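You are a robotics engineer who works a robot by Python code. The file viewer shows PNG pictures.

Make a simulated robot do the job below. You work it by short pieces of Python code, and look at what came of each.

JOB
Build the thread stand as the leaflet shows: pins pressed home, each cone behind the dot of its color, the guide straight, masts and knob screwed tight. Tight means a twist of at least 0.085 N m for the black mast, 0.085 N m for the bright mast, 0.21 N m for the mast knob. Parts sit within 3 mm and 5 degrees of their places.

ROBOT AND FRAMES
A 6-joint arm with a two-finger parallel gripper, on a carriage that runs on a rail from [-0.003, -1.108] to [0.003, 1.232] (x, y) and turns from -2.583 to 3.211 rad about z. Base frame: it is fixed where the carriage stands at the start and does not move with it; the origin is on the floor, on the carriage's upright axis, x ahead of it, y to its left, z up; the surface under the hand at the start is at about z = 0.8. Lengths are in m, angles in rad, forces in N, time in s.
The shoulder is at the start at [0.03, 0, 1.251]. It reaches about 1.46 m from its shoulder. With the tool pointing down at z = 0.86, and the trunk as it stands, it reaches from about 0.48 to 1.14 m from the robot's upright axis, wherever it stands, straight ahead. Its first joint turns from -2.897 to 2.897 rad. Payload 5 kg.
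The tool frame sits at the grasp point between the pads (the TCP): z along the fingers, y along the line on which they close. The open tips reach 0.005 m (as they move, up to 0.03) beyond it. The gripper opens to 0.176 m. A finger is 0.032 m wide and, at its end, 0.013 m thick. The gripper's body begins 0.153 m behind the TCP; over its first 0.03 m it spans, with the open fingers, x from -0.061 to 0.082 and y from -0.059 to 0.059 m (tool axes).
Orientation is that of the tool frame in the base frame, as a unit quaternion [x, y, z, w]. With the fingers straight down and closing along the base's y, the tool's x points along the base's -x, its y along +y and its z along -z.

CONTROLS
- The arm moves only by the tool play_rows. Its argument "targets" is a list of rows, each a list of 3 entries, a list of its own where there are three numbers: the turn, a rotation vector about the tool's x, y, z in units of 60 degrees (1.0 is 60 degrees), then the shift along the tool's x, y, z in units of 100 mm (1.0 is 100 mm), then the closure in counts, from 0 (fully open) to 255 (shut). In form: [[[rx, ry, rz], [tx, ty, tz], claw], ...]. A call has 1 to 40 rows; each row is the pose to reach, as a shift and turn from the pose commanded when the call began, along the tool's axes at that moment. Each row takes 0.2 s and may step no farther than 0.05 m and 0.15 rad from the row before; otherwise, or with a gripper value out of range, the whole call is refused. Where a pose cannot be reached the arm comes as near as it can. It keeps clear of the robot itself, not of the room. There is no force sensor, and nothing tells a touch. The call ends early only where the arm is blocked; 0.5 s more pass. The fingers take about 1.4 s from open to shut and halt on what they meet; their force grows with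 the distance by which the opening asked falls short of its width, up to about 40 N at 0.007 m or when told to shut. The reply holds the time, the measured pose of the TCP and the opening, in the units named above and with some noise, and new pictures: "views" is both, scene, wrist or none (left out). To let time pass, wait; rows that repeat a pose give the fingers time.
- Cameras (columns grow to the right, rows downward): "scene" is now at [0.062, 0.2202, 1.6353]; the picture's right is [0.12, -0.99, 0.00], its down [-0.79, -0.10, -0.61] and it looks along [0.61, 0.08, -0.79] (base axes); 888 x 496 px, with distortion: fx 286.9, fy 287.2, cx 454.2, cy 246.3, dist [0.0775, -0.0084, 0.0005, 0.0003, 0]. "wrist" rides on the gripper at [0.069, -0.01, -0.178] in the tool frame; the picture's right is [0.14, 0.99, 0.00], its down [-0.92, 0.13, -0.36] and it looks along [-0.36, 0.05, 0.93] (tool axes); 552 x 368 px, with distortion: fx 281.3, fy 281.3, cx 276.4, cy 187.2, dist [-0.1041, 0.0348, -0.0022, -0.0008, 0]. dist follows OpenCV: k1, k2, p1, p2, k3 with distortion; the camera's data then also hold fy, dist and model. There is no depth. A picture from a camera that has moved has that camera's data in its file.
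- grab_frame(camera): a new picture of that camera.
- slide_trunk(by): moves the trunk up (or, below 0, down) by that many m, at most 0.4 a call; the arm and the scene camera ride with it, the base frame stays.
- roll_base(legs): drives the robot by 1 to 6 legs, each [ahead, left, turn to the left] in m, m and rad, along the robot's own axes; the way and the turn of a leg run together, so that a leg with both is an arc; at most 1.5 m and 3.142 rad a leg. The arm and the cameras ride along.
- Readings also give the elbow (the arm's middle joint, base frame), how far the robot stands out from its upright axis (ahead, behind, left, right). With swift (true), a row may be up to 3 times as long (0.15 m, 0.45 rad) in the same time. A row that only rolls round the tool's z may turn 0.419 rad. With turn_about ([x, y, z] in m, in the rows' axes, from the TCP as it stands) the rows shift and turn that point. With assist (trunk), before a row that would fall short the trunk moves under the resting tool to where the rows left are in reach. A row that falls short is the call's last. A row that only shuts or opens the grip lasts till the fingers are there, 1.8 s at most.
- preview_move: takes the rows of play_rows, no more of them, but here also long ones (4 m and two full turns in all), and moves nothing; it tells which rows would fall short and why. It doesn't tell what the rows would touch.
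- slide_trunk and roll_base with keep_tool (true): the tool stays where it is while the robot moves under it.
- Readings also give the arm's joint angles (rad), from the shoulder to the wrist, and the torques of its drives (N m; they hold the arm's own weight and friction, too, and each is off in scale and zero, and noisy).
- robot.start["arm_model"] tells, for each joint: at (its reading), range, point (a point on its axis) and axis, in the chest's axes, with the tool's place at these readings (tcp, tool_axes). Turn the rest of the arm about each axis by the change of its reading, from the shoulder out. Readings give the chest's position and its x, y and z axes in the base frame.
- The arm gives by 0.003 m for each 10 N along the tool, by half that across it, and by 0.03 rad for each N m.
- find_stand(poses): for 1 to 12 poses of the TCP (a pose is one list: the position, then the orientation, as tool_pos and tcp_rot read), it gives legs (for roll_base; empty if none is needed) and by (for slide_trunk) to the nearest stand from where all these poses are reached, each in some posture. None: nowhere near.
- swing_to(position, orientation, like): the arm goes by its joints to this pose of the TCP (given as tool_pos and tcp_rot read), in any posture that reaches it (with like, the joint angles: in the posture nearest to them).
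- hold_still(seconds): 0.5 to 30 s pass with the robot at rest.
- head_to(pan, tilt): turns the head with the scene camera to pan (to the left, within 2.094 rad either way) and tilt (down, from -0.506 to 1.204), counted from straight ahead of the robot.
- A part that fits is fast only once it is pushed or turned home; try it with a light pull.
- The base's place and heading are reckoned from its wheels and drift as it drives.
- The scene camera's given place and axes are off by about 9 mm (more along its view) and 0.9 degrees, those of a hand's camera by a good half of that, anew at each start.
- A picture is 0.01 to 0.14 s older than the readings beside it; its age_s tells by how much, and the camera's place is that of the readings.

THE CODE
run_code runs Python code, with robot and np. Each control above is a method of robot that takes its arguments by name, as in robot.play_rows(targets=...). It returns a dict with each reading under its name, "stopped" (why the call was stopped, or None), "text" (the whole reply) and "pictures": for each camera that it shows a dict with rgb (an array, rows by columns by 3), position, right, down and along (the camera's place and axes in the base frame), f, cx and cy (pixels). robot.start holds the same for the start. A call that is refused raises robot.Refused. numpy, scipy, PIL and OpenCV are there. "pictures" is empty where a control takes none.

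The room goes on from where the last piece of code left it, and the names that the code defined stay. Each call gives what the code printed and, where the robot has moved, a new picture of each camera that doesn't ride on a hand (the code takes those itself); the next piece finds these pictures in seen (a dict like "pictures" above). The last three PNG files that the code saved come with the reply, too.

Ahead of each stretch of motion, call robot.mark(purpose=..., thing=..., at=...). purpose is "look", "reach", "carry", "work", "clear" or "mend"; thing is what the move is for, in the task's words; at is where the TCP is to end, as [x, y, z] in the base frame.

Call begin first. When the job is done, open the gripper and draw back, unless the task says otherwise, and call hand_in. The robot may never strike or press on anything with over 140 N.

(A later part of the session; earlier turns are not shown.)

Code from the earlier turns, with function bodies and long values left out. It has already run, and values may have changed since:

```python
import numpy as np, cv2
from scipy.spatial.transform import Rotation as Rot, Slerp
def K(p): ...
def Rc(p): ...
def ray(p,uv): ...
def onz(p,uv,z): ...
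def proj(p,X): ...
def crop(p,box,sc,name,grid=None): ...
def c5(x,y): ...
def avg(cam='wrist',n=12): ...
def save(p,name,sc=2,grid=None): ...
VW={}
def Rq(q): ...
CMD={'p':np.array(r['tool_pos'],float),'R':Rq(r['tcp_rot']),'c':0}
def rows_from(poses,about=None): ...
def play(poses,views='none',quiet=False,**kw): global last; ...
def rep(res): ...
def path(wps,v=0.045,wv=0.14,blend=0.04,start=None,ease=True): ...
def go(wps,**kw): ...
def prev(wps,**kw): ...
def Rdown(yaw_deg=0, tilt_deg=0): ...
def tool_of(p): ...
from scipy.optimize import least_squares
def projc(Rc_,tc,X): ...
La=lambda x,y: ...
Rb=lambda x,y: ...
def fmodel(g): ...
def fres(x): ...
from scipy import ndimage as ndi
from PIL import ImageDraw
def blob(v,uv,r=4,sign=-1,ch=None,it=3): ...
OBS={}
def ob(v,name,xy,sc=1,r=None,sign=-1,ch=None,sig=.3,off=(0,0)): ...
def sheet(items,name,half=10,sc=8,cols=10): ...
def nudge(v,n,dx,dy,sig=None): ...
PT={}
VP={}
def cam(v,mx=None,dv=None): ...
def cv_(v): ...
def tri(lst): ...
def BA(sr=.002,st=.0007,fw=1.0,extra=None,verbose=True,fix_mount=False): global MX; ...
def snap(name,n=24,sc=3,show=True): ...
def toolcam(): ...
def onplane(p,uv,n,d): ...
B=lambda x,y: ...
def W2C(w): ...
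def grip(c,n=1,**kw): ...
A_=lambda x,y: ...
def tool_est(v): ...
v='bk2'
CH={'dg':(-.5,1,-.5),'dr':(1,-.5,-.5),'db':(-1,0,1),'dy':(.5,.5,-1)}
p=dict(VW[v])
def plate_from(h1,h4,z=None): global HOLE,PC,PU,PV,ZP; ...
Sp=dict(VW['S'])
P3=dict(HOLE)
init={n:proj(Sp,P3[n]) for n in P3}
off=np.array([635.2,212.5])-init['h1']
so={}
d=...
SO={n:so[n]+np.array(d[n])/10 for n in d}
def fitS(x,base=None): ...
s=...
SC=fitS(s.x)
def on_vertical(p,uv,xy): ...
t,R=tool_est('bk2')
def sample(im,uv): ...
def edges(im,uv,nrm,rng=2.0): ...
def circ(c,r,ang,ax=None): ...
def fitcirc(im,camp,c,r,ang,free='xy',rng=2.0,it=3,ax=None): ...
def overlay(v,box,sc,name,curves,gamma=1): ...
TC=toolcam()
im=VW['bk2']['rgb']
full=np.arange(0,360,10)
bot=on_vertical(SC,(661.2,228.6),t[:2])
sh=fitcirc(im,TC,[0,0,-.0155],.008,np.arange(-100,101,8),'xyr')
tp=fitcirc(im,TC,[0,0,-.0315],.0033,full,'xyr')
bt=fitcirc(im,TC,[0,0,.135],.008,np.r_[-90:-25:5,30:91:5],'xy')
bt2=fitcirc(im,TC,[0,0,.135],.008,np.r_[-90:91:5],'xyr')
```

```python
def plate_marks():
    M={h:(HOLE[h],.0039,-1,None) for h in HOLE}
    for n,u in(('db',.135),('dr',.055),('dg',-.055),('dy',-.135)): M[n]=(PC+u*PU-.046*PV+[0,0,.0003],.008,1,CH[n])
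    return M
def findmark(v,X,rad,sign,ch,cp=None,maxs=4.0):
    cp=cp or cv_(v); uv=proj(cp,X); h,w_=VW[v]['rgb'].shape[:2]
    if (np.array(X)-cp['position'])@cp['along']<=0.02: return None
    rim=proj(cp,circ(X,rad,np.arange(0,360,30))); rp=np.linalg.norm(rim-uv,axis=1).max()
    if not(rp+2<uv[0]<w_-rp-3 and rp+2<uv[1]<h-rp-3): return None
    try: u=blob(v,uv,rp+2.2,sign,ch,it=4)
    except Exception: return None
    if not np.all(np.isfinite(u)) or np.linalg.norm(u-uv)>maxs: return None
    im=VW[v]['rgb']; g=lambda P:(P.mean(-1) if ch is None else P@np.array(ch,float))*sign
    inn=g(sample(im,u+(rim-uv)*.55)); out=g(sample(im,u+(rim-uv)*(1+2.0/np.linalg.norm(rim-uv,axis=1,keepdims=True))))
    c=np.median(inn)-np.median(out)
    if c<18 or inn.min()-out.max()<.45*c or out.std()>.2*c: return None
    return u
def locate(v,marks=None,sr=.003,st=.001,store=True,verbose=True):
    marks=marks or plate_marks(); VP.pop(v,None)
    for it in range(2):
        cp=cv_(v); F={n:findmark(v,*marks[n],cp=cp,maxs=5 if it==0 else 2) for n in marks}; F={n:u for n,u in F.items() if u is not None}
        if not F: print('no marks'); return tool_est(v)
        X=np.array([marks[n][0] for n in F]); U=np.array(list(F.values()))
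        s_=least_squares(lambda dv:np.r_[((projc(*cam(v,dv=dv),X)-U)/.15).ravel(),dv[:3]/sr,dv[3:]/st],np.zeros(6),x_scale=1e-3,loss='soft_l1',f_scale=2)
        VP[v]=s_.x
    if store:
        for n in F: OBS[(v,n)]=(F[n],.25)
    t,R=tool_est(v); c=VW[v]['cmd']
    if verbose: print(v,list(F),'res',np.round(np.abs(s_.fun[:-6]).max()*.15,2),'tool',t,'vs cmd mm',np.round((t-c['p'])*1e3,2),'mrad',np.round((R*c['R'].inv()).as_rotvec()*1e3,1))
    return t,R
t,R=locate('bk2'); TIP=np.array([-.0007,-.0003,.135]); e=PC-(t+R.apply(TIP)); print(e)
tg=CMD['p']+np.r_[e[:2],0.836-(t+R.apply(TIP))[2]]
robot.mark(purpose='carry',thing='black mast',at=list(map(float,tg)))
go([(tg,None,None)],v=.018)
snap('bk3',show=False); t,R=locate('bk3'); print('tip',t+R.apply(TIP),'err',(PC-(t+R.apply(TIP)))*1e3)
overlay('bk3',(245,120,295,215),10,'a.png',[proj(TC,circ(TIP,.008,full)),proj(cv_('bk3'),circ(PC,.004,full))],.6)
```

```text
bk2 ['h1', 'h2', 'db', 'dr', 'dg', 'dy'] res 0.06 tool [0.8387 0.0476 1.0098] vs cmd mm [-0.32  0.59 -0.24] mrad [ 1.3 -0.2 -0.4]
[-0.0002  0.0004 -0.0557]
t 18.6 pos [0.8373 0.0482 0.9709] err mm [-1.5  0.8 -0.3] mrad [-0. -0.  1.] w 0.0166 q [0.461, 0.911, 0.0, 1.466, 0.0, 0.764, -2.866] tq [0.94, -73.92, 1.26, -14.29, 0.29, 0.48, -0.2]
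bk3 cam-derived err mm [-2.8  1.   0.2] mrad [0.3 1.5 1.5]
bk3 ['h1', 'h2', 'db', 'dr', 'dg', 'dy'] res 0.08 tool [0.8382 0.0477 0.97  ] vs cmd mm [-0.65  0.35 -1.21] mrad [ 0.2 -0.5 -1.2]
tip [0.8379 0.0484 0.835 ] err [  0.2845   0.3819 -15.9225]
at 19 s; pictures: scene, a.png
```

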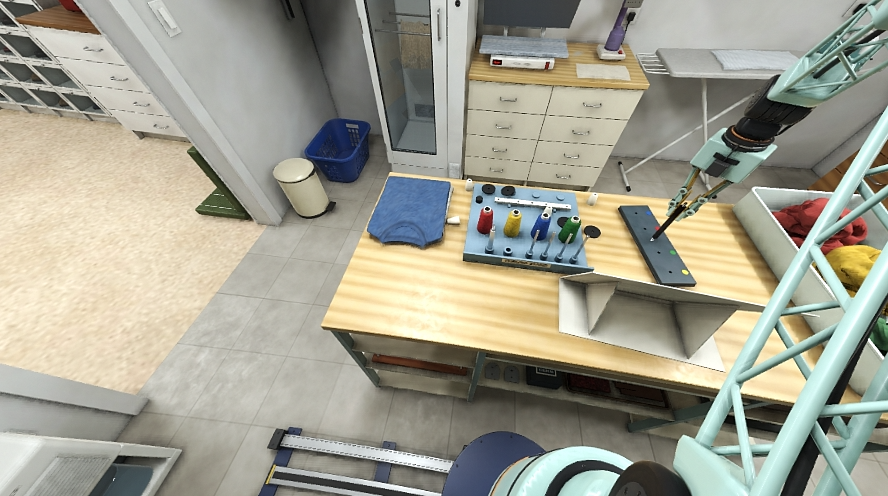

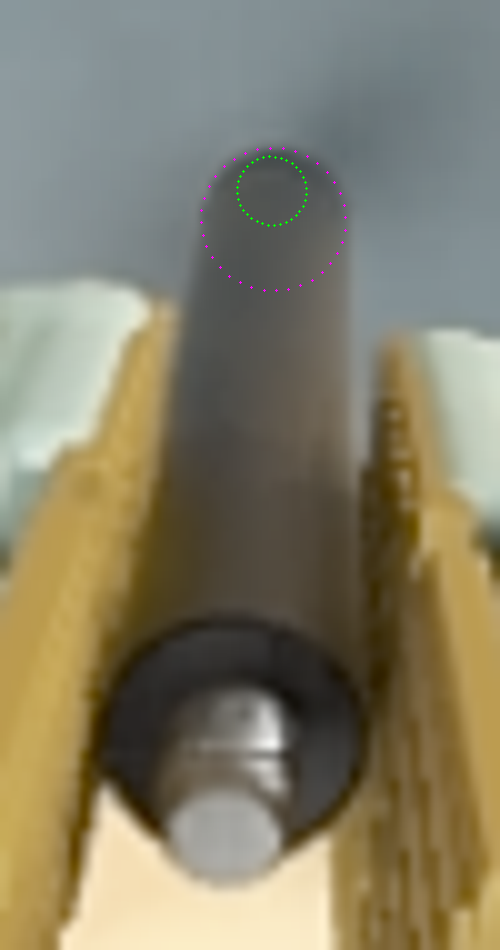

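```python
tg=CMD['p']+np.array([.0003,.0004,-.009])
robot.mark(purpose='carry',thing='black mast',at=list(map(float,tg)))
p=CMD['p'].copy()
play([(p+[.0003,.0004,-.002],CMD['R'],255),(p+[.0003,.0004,-.0055],CMD['R'],255),(tg,CMD['R'],255)])
snap('bk4',show=False); t,R=locate('bk4',st=.002); print('tip',t+R.apply(TIP),'err',(PC-(t+R.apply(TIP)))*1e3)
overlay('bk4',(245,120,295,215),10,'a.png',[proj(TC,circ(TIP,.008,full)),proj(cv_('bk4'),circ(PC,.004,full)),proj(TC,circ(tp[0],tp[1],full))],.6)
```

```text
t 19.8 pos [0.8379 0.0479 0.9628] err mm [-1.2  0.1  0.6] mrad [-0. -0.  1.] w 0.0166 q [0.459, 0.922, 0.0, 1.466, 0.0, 0.754, -2.866] tq [1.09, -74.43, 1.35, -13.79, 0.22, 0.43, -0.26]
bk4 cam-derived err mm [ 0.4  1.9 -1.1] mrad [ 2.   1.8 -0.1]
bk4 ['h1', 'h2', 'db', 'dr', 'dg', 'dy'] res 0.1 tool [0.8395 0.0481 0.9607] vs cmd mm [ 0.35  0.38 -1.53] mrad [ 2.4  1.4 -1.1]
tip [0.839  0.0491 0.8257] err [-0.7672 -0.3331 -6.5979]
at 20 s; pictures: scene, a.png
```

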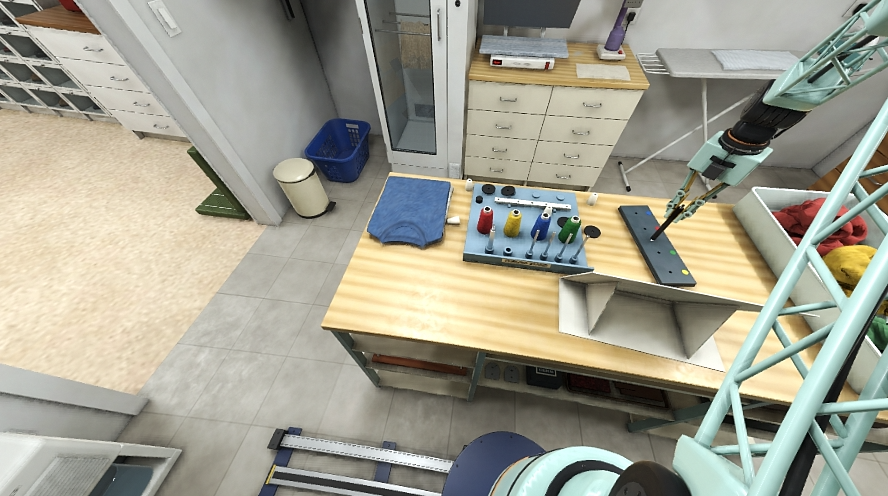

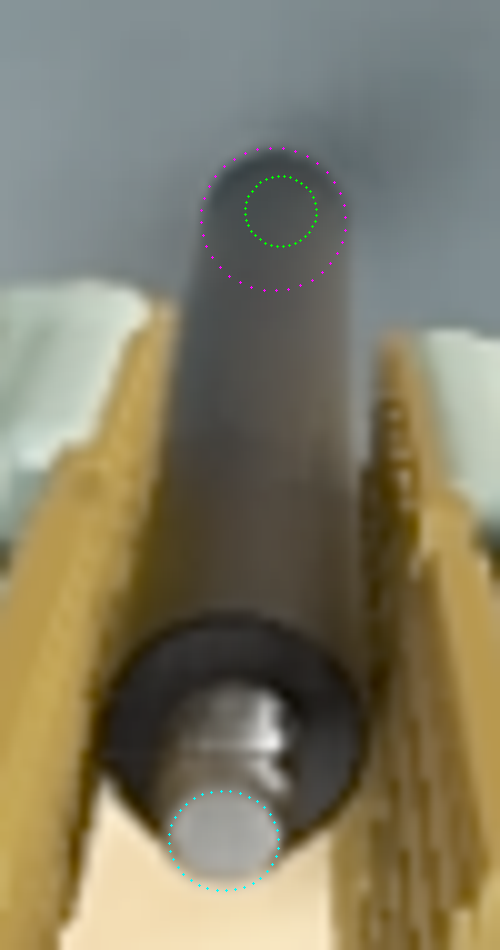

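```python
p=CMD['p'].copy(); tg=p+[-.0004,-.0002,-.006]
robot.mark(purpose='work',thing='black mast',at=list(map(float,tg)))
play([(p+[-.0004,-.0002,-.003],CMD['R'],255),(tg,CMD['R'],255)])
snap('bk5',show=False); t,R=locate('bk5',st=.002); print('tip',t+R.apply(TIP),'err',(PC-(t+R.apply(TIP)))*1e3)
print(fitcirc(VW['bk5']['rgb'],TC,tp[0],tp[1],full,'xyr'))
overlay('bk5',(245,120,295,215),10,'a.png',[proj(TC,circ(TIP,.008,full)),proj(cv_('bk5'),circ(PC,.004,full)),proj(TC,circ(tp[0],tp[1],full))],.6)
```

```text
t 20.4 pos [0.837  0.0495 0.9593] err mm [-1.7  1.9  3.1] mrad [ 1.9 -0.7  1. ] w 0.0166 q [0.461, 0.925, 0.0, 1.466, 0.002, 0.752, -2.868] tq [2.66, -66.19, 0.61, -13.45, -0.26, -0.96, -0.09]
bk5 cam-derived err mm [0.1 0.9 2.6] mrad [3.6 0.1 2.4]
bk5 ['h1', 'h2', 'dr', 'dg', 'dy'] res 0.1 tool [0.8382 0.0483 0.9582] vs cmd mm [-0.5   0.77  1.95] mrad [ 3.8 -0.3 -1.3]
tip [0.8379 0.0495 0.8232] err [ 0.2547 -0.7187 -4.0778]
(array([-0.0002, -0.0003, -0.0315]), np.float64(0.003056626910766559), 0.1486904057890844)
at 20 s; pictures: scene, a.png
```

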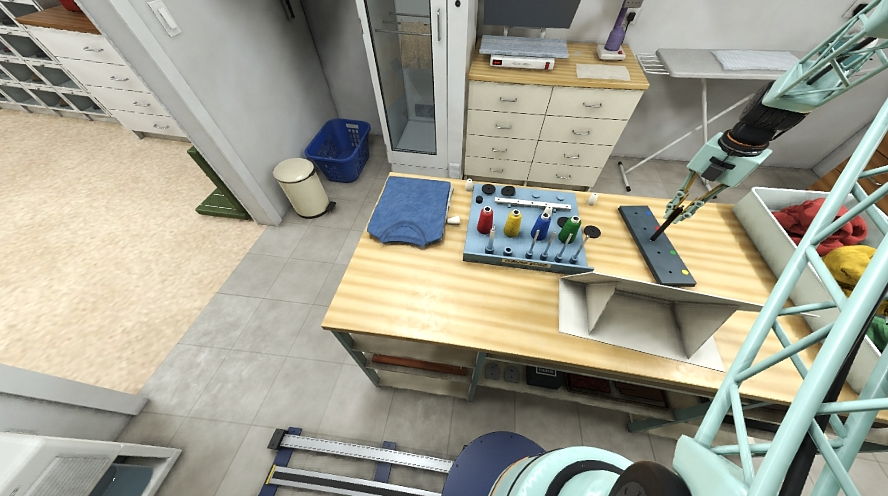

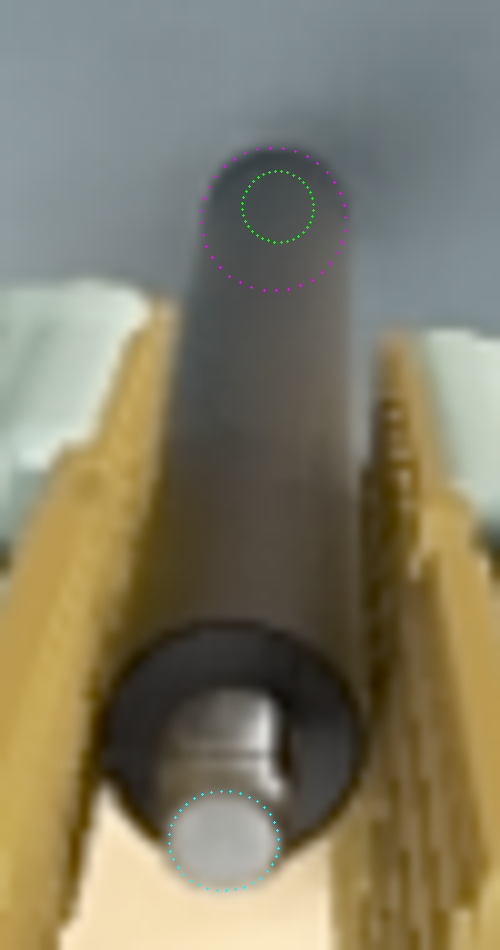

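```python
def yaw_of(R):
    x=R.apply([-1,0,0]); return np.degrees(np.arctan2(x[1],x[0]))
def turn_rows(deg,dz=0,off=(0,0,0),c=None,step=20,axis=None,start=None):
    """clockwise (from above) by deg about the held part's axis"""
    p0_,R0,c0=start or (CMD['p'],CMD['R'],CMD['c']); off=np.array(off,float); ax=p0_+R0.apply(off)
    n=max(1,int(np.ceil(abs(deg)/step))); w_=np.ones(n+(1 if n>3 else 0))
    if n>3: w_[0]=w_[-1]=.5
    out=[]
    for f in np.cumsum(w_)/w_.sum():
        R=R0*Rot.from_euler('z',deg*f,degrees=True); a=ax.copy()
        if axis is not None: a[:2]=ax[:2]+(np.array(axis)[:2]-ax[:2])*min(1,f*4)
        out.append((a-R.apply(off)+[0,0,dz*f],R,c0 if c is None else c))
    return out
OFF=np.array([-.0005,-.0003,0])
ps=turn_rows(180,dz=0.0,off=OFF)
print(robot.preview_move(targets=rows_from(ps))['text'])
robot.mark(purpose='work',thing='black mast',at=list(map(float,ps[-1][0])))
play(ps)
snap('bk6',show=True,sc=2); t,R=locate('bk6',st=.002); print('tip',t+R.apply(TIP),'err',(PC-(t+R.apply(TIP)))*1e3)
print(fitcirc(VW['bk6']['rgb'],TC,tp[0],tp[1],full,'xyr'))
overlay('bk6',(245,120,295,215),10,'a.png',[proj(TC,circ(TIP,.008,full)),proj(cv_('bk6'),circ(PC,.004,full)),proj(TC,circ(tp[0],tp[1],full))],.6)
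```

```text
every row is in reach
t 23.0 pos [0.8378 0.0488 0.9588] err mm [-0.6  0.1  2.6] mrad [-2.6 -1.2  2.9] w 0.0166 q [0.459, 0.925, 0.0, 1.468, -0.003, 0.747, 0.278] tq [1.49, -70.14, 0.44, -13.88, 0.35, 0.03, -0.42]
bk6 cam-derived err mm [0.2 0.8 2.5] mrad [-4.7  0.3  3.6]
bk6 ['h3', 'h4', 'dg', 'dy'] res 0.06 tool [0.8382 0.0493 0.958 ] vs cmd mm [-0.17  0.64  1.77] mrad [-4.3 -0.1  3.2]
tip [0.8385 0.048  0.823 ] err [-0.3534  0.7713 -3.8983]
(array([-0.0001, -0.0005, -0.0315]), np.float64(0.002947861655755137), 0.08727379821278936)
at 23 s; pictures: scene, w.png, a.png
```

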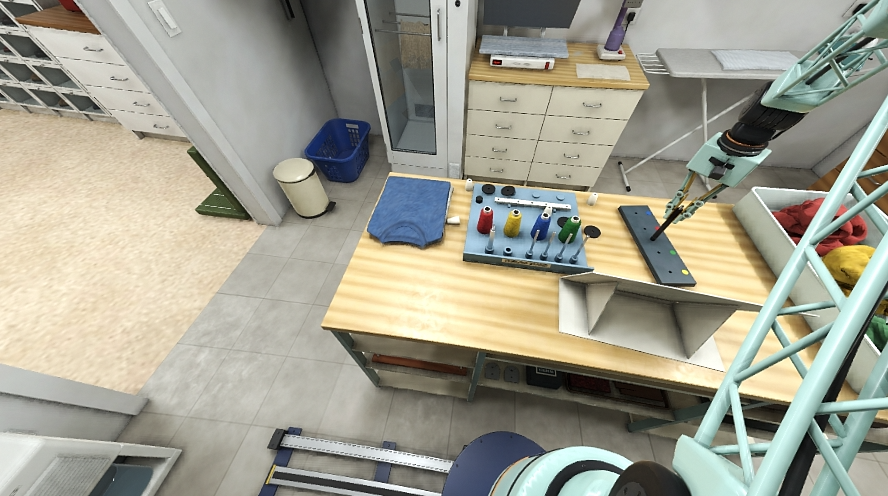

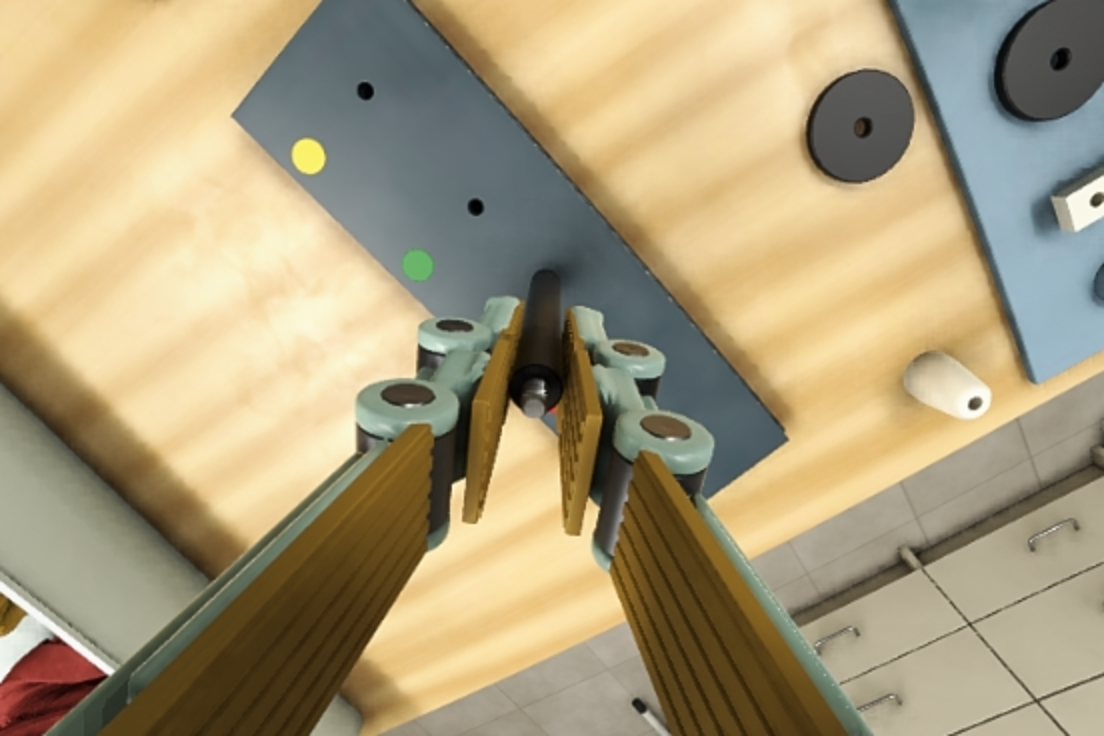

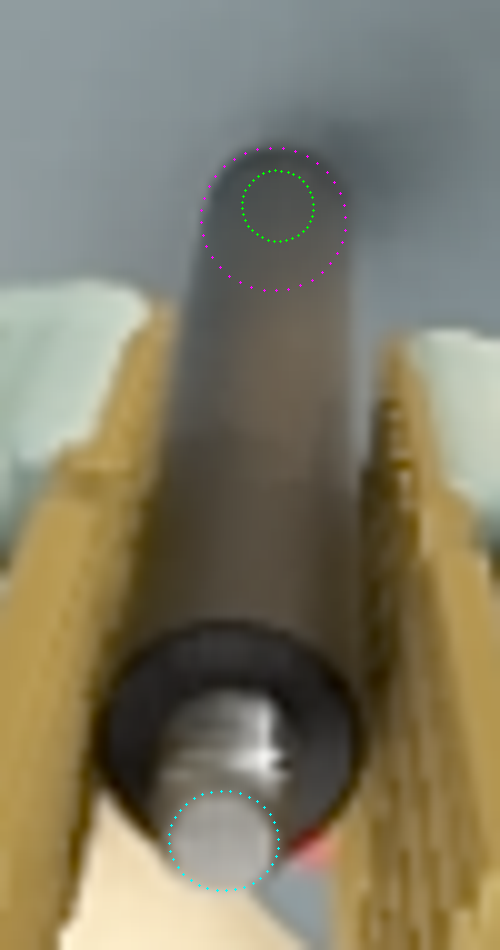

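```python
ps=turn_rows(150,dz=-0.0005,off=OFF)
print(robot.preview_move(targets=rows_from(ps))['text'])
robot.mark(purpose='work',thing='black mast',at=list(map(float,ps[-1][0])))
play(ps)
snap('bk7',show=True,sc=2); t,R=locate('bk7',st=.002); print('tip',t+R.apply(TIP),'err',(PC-(t+R.apply(TIP)))*1e3)
print(fitcirc(VW['bk7']['rgb'],TC,tp[0],tp[1],full,'xyr'))
overlay('bk7',(245,120,295,215),10,'a.png',[proj(TC,circ(TIP,.008,full)),proj(cv_('bk7'),circ(PC,.004,full)),proj(TC,circ(tp[0],tp[1],full))],.6)
VW['S7']=avg('scene',10); crop(VW['S7'],(630,190,700,260),12,'b.png',5)
```

```text
every row is in reach
t 25.3 pos [0.8381 0.0493 0.959 ] err mm [-0.9  1.6  3.3] mrad [-1.8  2.2  1.2] w 0.0166 q [0.459, 0.927, 0.0, 1.468, -0.003, 0.75, 2.897] tq [1.51, -69.58, 0.88, -13.67, 0.26, -1.05, -0.35]
bk7 cam-derived err mm [-1.8  1.3  2.1] mrad [-1.3  2.9  0.7]
bk7 ['h1', 'h2', 'dr'] res 0.07 tool [0.8384 0.0488 0.9573] vs cmd mm [-0.58  1.07  1.53] mrad [-1.4  2.5  0.4]
tip [0.8374 0.049  0.8223] err [ 0.7628 -0.2132 -3.1614]
(array([-0.    , -0.0001, -0.0315]), np.float64(0.0030933214333890356), 0.44548692667365275)
at 25 s; pictures: scene, w.png, a.png, b.png
```

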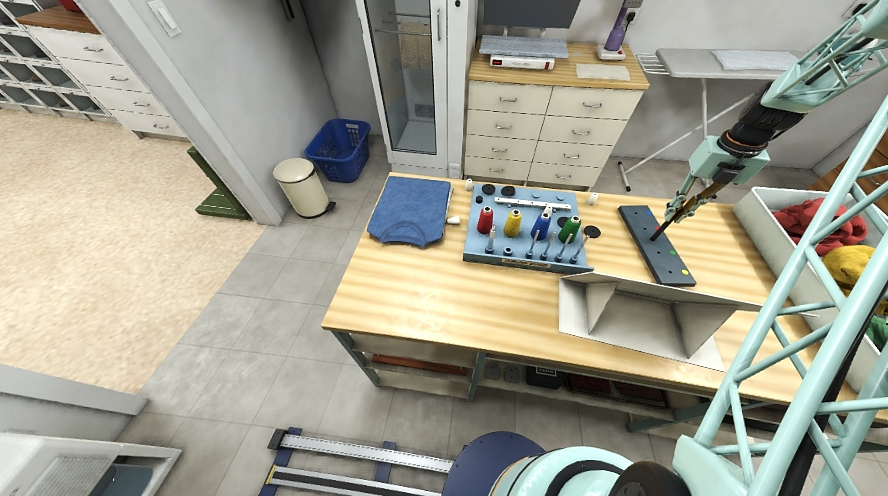

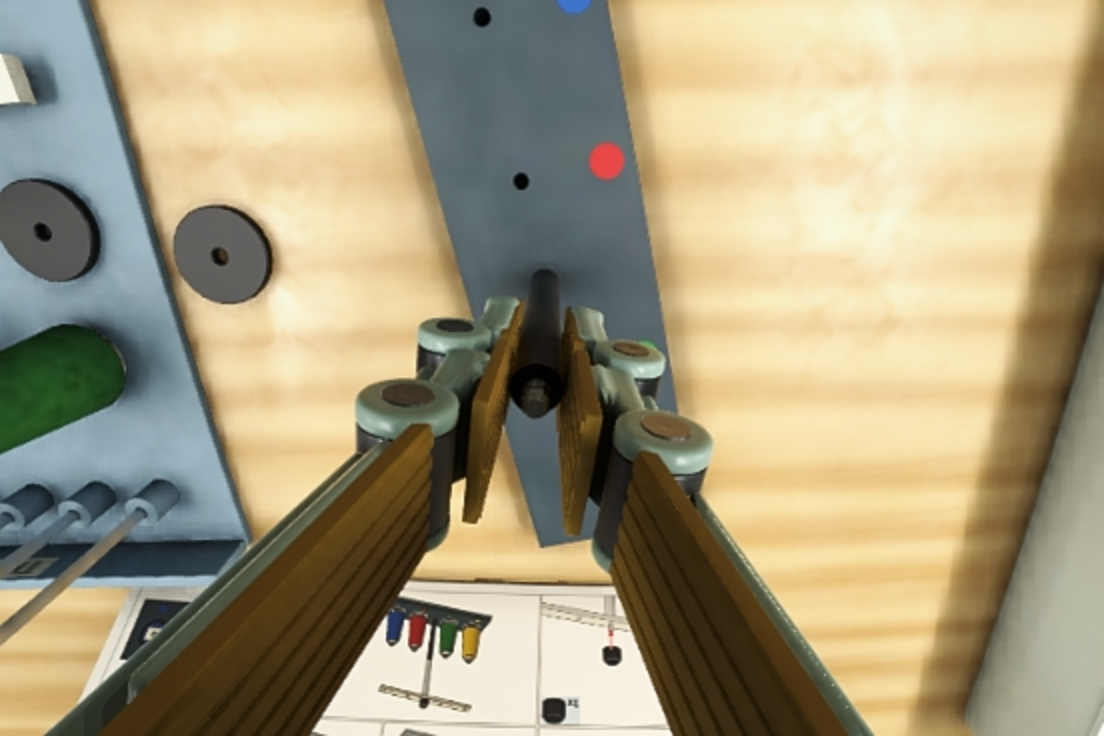

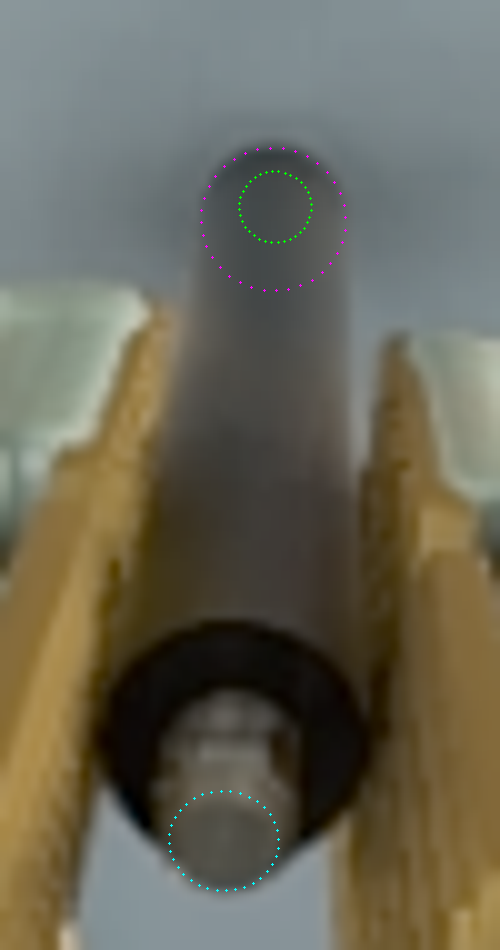

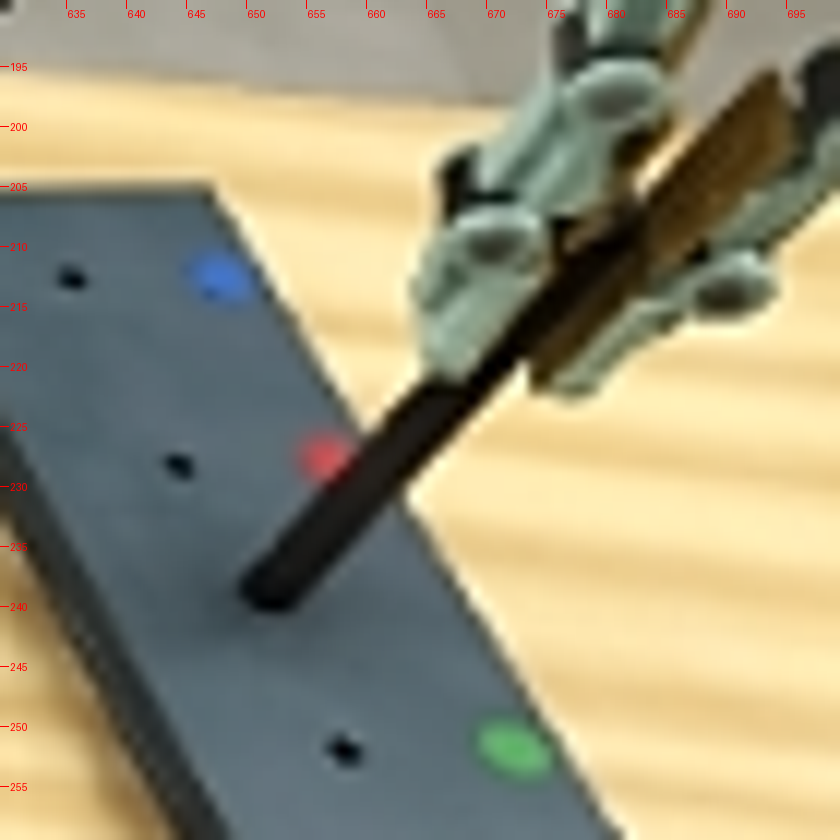

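```python
AX=PC[:2]-np.array([-.0004,.0007])
def rewind(deg=330,w_open=.028,dz=0.0,axis=None):
    p,R=CMD['p'],CMD['R']; c=W2C(w_open)
    ps=[(p,R,c)]+turn_rows(-deg,dz=dz,c=c,step=23.5,axis=axis,start=(p,R,c))
    return ps
def status(name,tipz=None,top=None,img=False):
    snap(name,n=12,show=img,sc=2); t,R=locate(name,st=.002,store=False); return t,R
robot.mark(purpose='work',thing='black mast',at=[float(AX[0]),float(AX[1]),0.955])
play(rewind(330,axis=AX,dz=0.0))
t,R=status('bk8')
C=cv_('bk8'); tw=fitcirc(VW['bk8']['rgb'],C,np.r_[PC[:2],.9885],.003,full,'xyr'); print('top free',tw)
overlay('bk8',(235,120,305,215),10,'a.png',[proj(C,circ(PC,.008,full)),proj(C,circ(tw[0],tw[1],full))],.6)
ps=[(CMD['p'],CMD['R'],W2C(.011))]; ps+=turn_rows(330,dz=-.0015,start=ps[0])
play(ps); t,R=status('bk9')
overlay('bk9',(235,120,305,215),10,'b.png',[proj(cv_('bk9'),circ(PC,.008,full))],.6)
```

```text
t 30.0 pos [0.8384 0.049  0.9567] err mm [-0.2  0.9  1. ] mrad [-2.6 -1.2  7.3] w 0.0279 q [0.459, 0.929, 0.0, 1.47, -0.002, 0.745, -2.869] tq [1.51, -73.35, 1.39, -14.17, 0.29, 0.37, 0.01]
bk8 cam-derived err mm [-0.8  1.6  0.4] mrad [0.1 2.7 7.7]
bk8 ['h1', 'h2', 'dr', 'dg', 'dy'] res 0.08 tool [0.8385 0.0487 0.9545] vs cmd mm [-0.05  0.54 -1.27] mrad [0.2 1.6 3.4]
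top free (array([0.8383, 0.0489, 0.9885]), np.float64(0.0030498472913167993), 0.08214942793566551)
t 34.7 pos [0.8381 0.0495 0.9549] err mm [-0.5  1.4  0.7] mrad [ 0.2  2.  -1. ] w 0.0164 q [0.459, 0.93, 0.0, 1.468, -0.002, 0.745, 2.899] tq [1.44, -73.19, 1.44, -13.52, 0.17, 0.25, -0.2]
bk9 cam-derived err mm [-2.  1. -0.] mrad [-0.1  2.9 -2. ]
bk9 ['h1', 'h2', 'dr'] res 0.07 tool [0.8385 0.0488 0.9535] vs cmd mm [-0.1   0.63 -0.78] mrad [-0.1  2.4 -4.4]
at 35 s; pictures: scene, a.png, b.png
```

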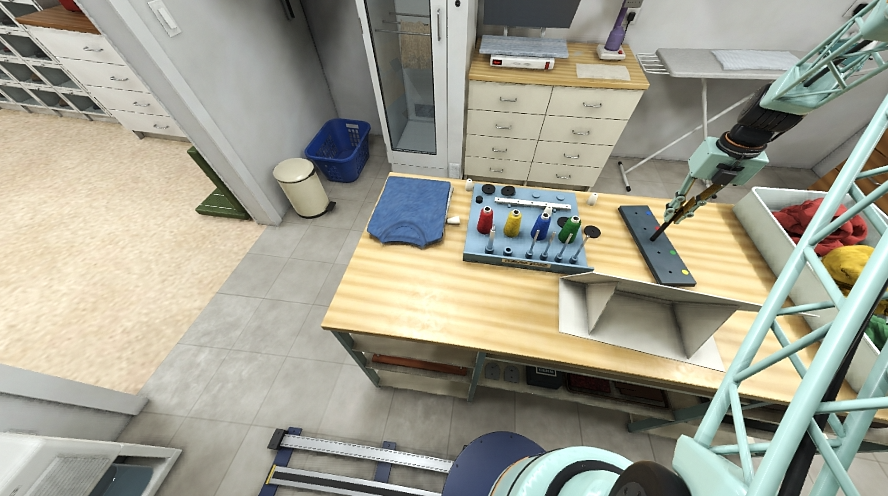

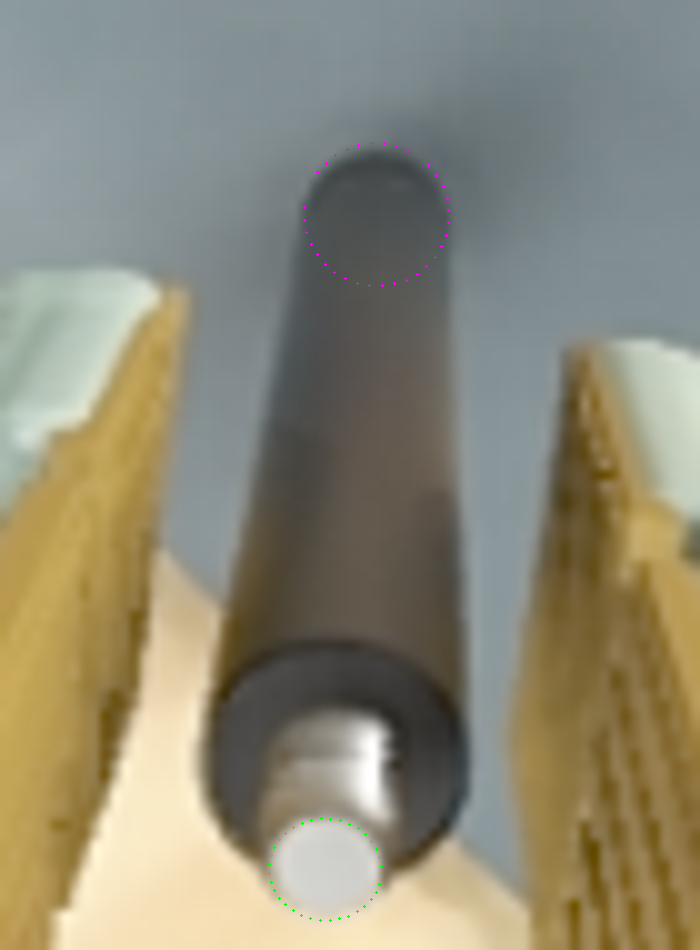

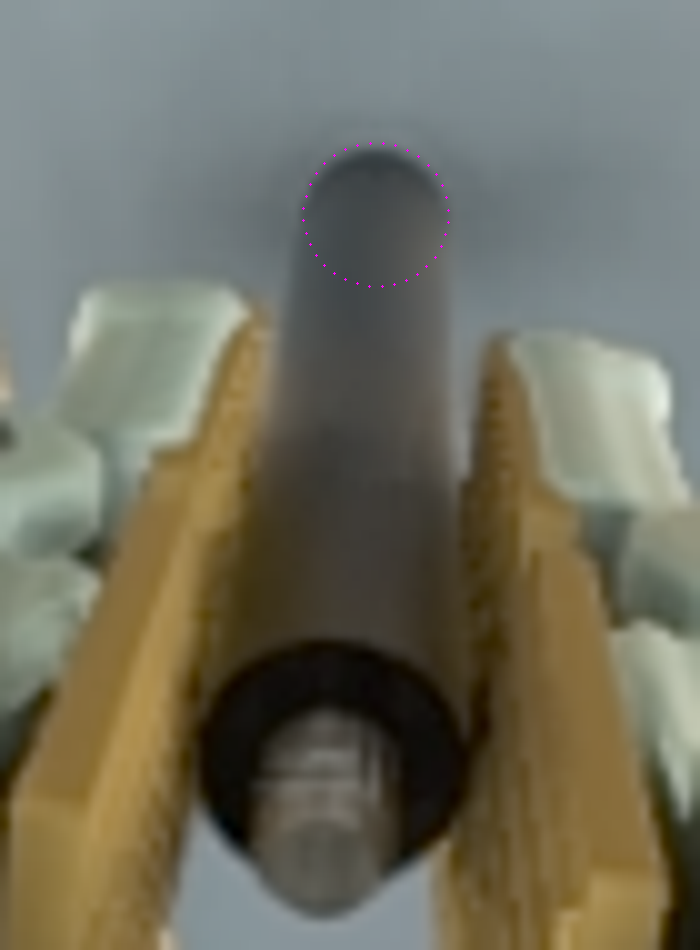

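```python
def stroke(name,w=.011,deg=330,dz=-.0013,w_open=.028,back=330):
    play(rewind(back,w_open=w_open),quiet=True); t0,_=status(name+'a')
    ps=[(CMD['p'],CMD['R'],W2C(w))]; ps+=turn_rows(deg,dz=dz,start=ps[0])
    play(ps); t1,_=status(name+'b'); print('advance mm',round((t0[2]-t1[2])*1e3,2))
robot.mark(purpose='work',thing='black mast',at=[float(AX[0]),float(AX[1]),0.953])
stroke('bk10')
overlay('bk10a',(235,120,305,215),10,'a.png',[proj(cv_('bk10a'),circ(PC,.008,full)),proj(cv_('bk10a'),circ(np.r_[PC[:2],.9875],.003,full))],.6)
overlay('bk10b',(235,120,305,215),10,'b.png',[proj(cv_('bk10b'),circ(PC,.008,full))],.6)
```

```text
bk10a cam-derived err mm [ 0.1  0.5 -0.9] mrad [-0.7  1.   1.5]
bk10a ['h1', 'h2', 'dr', 'dg', 'dy'] res 0.09 tool [0.8385 0.0486 0.9527] vs cmd mm [-0.13  0.5  -1.53] mrad [-0.3  0.3  2.4]
t 44.3 pos [0.8377 0.0492 0.953 ] err mm [-0.9  1.1  0.1] mrad [ 0.  0. -7.] w 0.0166 q [0.459, 0.93, 0.0, 1.47, 0.002, 0.742, 2.899] tq [1.72, -74.54, 1.2, -13.23, 0.12, 0.35, -0.45]
bk10b cam-derived err mm [-2.3 -0.1  0.4] mrad [ 3.   2.1 -7. ]
bk10b ['h1', 'h2', 'dr'] res 0.1 tool [0.8387 0.0484 0.9519] vs cmd mm [ 0.06  0.29 -1.06] mrad [ 3.1  1.7 -7.7]
advance mm 0.83
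at 44 s; pictures: scene, a.png, b.png
```

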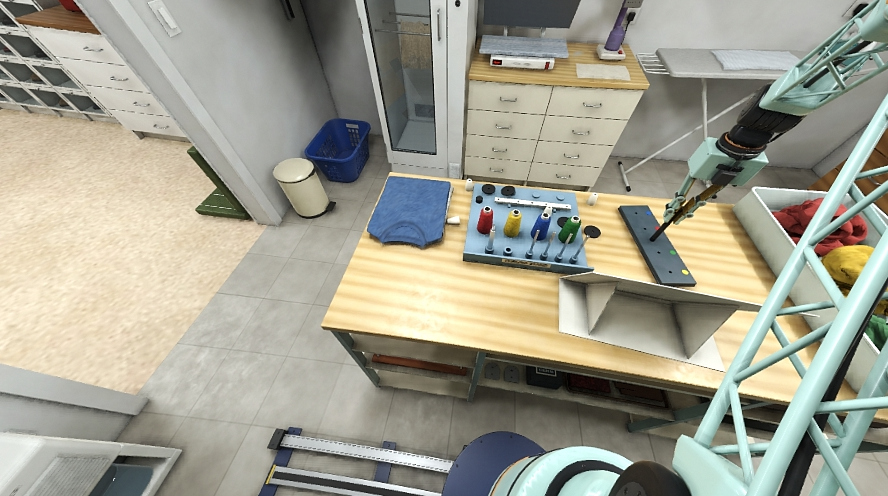

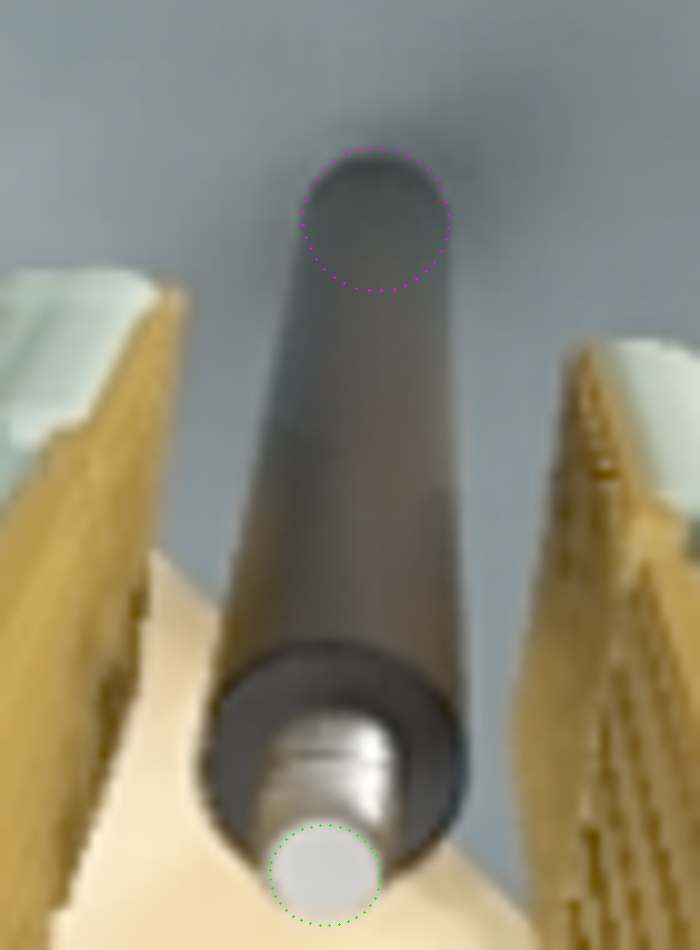

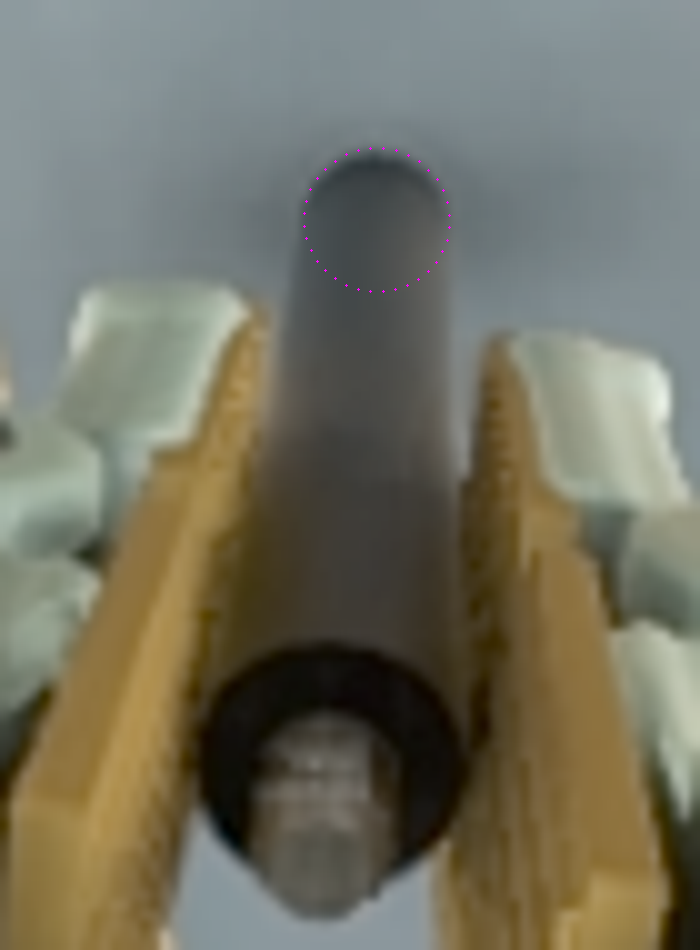

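```python
robot.mark(purpose='work',thing='black mast',at=[float(AX[0]),float(AX[1]),0.952])
stroke('bk11',dz=-.001)
overlay('bk11a',(235,120,305,215),10,'a.png',[proj(cv_('bk11a'),circ(PC,.008,full)),proj(cv_('bk11a'),circ(np.r_[PC[:2],.9866],.003,full))],.6)
overlay('bk11b',(235,120,305,215),10,'b.png',[proj(cv_('bk11b'),circ(PC,.008,full))],.6)
for v in['bk8','bk10a','bk11a']:
    print(v,fitcirc(VW[v]['rgb'],cv_(v),np.r_[.8383,.0489,.9875],.003,full,'xzr'))
```

```text
bk11a cam-derived err mm [-1.2  2.2 -1.2] mrad [0.3 0.2 1.8]
bk11a ['h1', 'h2', 'dr', 'dg', 'dy'] res 0.08 tool [0.8385 0.0483 0.9515] vs cmd mm [-0.09  0.22 -1.44] mrad [ 0.1 -0.7  0.4]
t 54.1 pos [0.8382 0.0473 0.9515] err mm [-0.4 -0.8 -0.4] mrad [0.  0.  1.2] w 0.0164 q [0.459, 0.932, 0.0, 1.47, -0.002, 0.738, 2.896] tq [1.57, -76.61, 2.02, -13.16, 0.35, 0.68, -0.22]
bk11b cam-derived err mm [-0.7  0.4  0. ] mrad [-1.5  0.7 -1.1]
bk11b ['h1', 'h2', 'dr'] res 0.06 tool [0.8388 0.0489 0.9505] vs cmd mm [ 0.16  0.75 -1.46] mrad [-1.4  0.6 -1.9]
advance mm 1.01
bk8 (array([0.8383, 0.0489, 0.9884]), np.float64(0.003051686456481809), 0.08232040458669651)
bk10a (array([0.8383, 0.0489, 0.9871]), np.float64(0.0030647948659664444), 0.1287317999745216)
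bk11a (array([0.8383, 0.0489, 0.9863]), np.float64(0.0029483681619038816), 0.116235102889683)
at 54 s; pictures: scene, a.png, b.png
```

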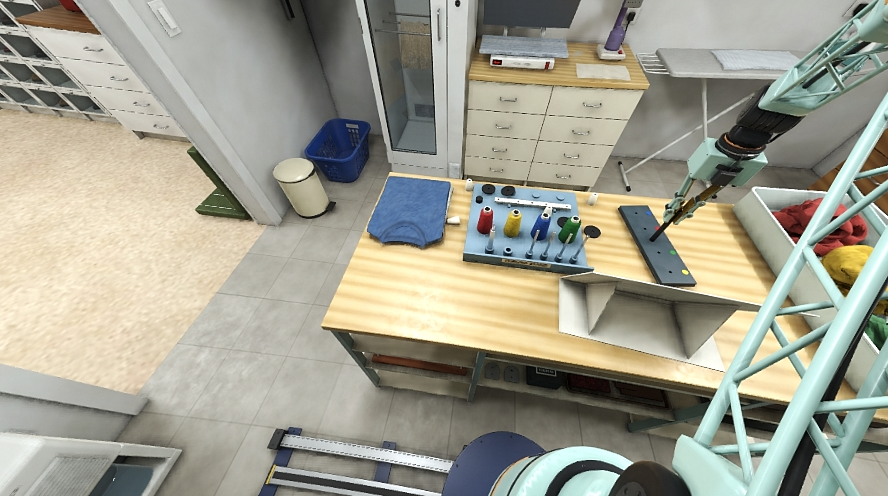

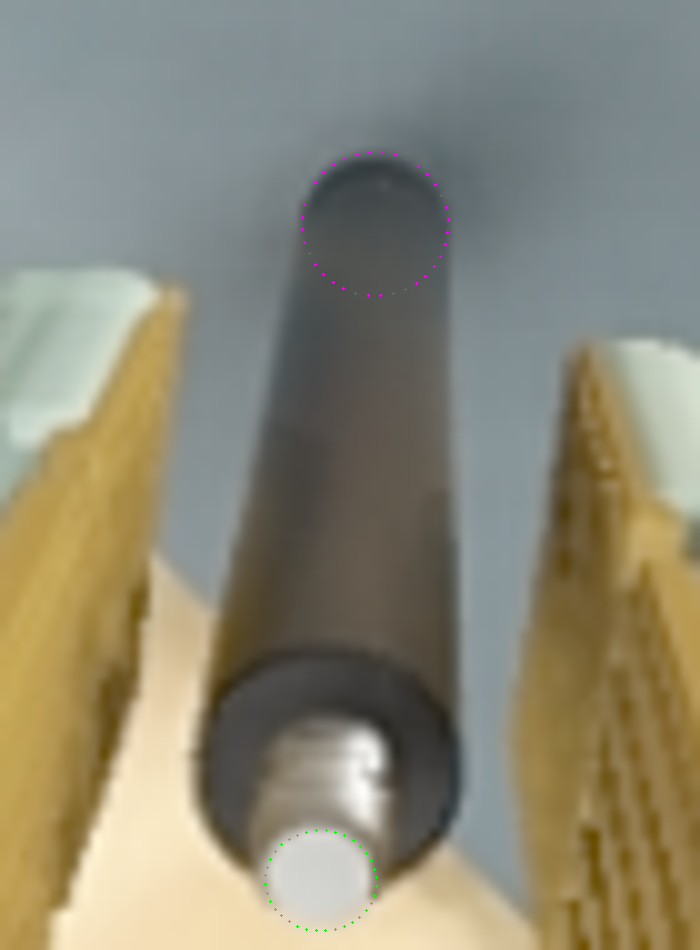

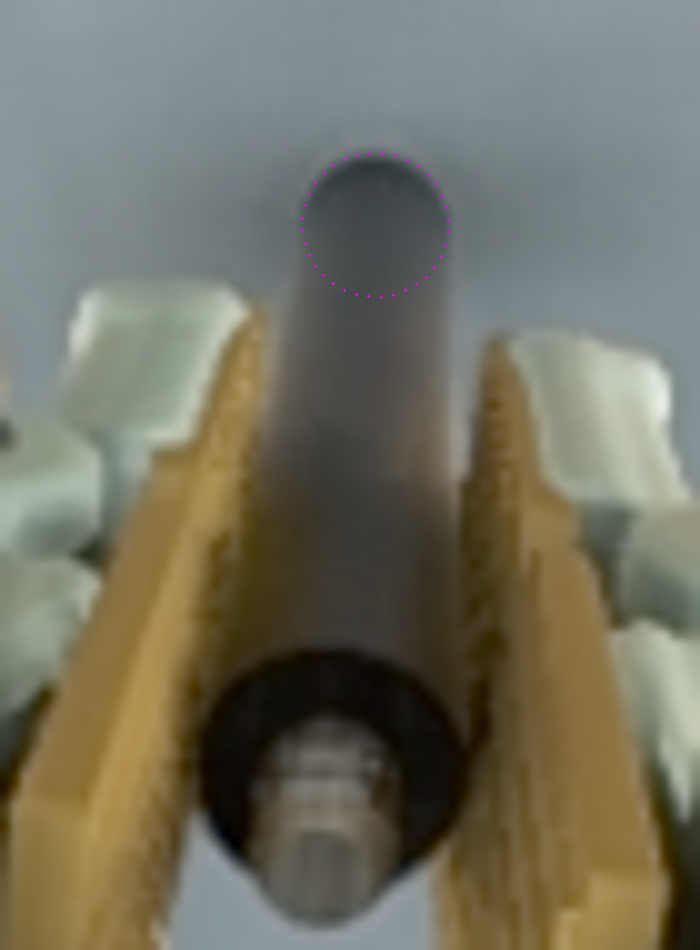

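```python
def tighten(name,w=.011,segs=(66,66,66,66,66),pitch=.0011,thr=.12,first_grip=True):
    tot=0
    for i,dg in enumerate(segs):
        st=(CMD['p'],CMD['R'],W2C(w)); ps=[st] if (i==0 and first_grip) else []
        res=play(ps+turn_rows(dg,dz=-pitch*dg/360,start=st,step=22),quiet=True); tot+=dg
        er=(Rq(res['tcp_rot'])*CMD['R'].inv()).as_rotvec()
        print(tot,'q7',res['joint angles'][6],'tq',res['joint torques'],'yaw lag mrad',round(er[2]*1e3,1),'w',res['gripper_width'])
        if res['stopped'] or res['joint torques'][6]>thr: return True
    return False
robot.mark(purpose='work',thing='black mast',at=[float(AX[0]),float(AX[1]),0.951])
play(rewind(330),quiet=True); t0,_=status('bk12a'); print(fitcirc(VW['bk12a']['rgb'],cv_('bk12a'),np.r_[.8383,.0489,.9855],.003,full,'xzr'))
done=tighten('bk12'); t1,_=status('bk12b',img=True); print(done,'advance',(t0[2]-t1[2])*1e3)
```

```text
bk12a cam-derived err mm [-0.5  1.6 -0.2] mrad [-3.1 -1.6  2.9]
bk12a ['h1', 'h2', 'dr', 'dg', 'dy'] res 0.09 tool [0.8387 0.0487 0.9502] vs cmd mm [ 0.11  0.58 -1.7 ] mrad [-2.9 -2.6  3.3]
(array([0.8386, 0.0489, 0.986 ]), np.float64(0.0030031922944754688), 0.13507876127921734)
66 q7 -1.702 tq [1.97, -72.17, 1.56, -13.26, 0.09, 0.36, -0.43] yaw lag mrad -4.0 w 0.0164
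132 q7 -0.557 tq [3.0, -74.52, 1.01, -12.99, 0.3, 0.3, -0.3] yaw lag mrad 1.3 w 0.0164
198 q7 0.592 tq [2.16, -74.22, 0.77, -13.24, 0.3, 0.44, -0.25] yaw lag mrad 4.4 w 0.0164
264 q7 1.74 tq [2.08, -74.01, 1.24, -13.64, 0.45, 0.34, -0.29] yaw lag mrad 2.7 w 0.0164
330 q7 2.902 tq [1.47, -72.61, 0.31, -13.78, 0.23, 0.16, -0.05] yaw lag mrad 1.2 w 0.0164
bk12b cam-derived err mm [-0.4  1.5  0.1] mrad [-4.  2. -2.]
bk12b ['h1', 'h2', 'dr'] res 0.06 tool [0.8385 0.0488 0.9502] vs cmd mm [-0.08  0.68 -0.72] mrad [-4.3  2.2 -2.7]
False advance 0.026679529621320697
at 65 s; pictures: scene, w.png
```

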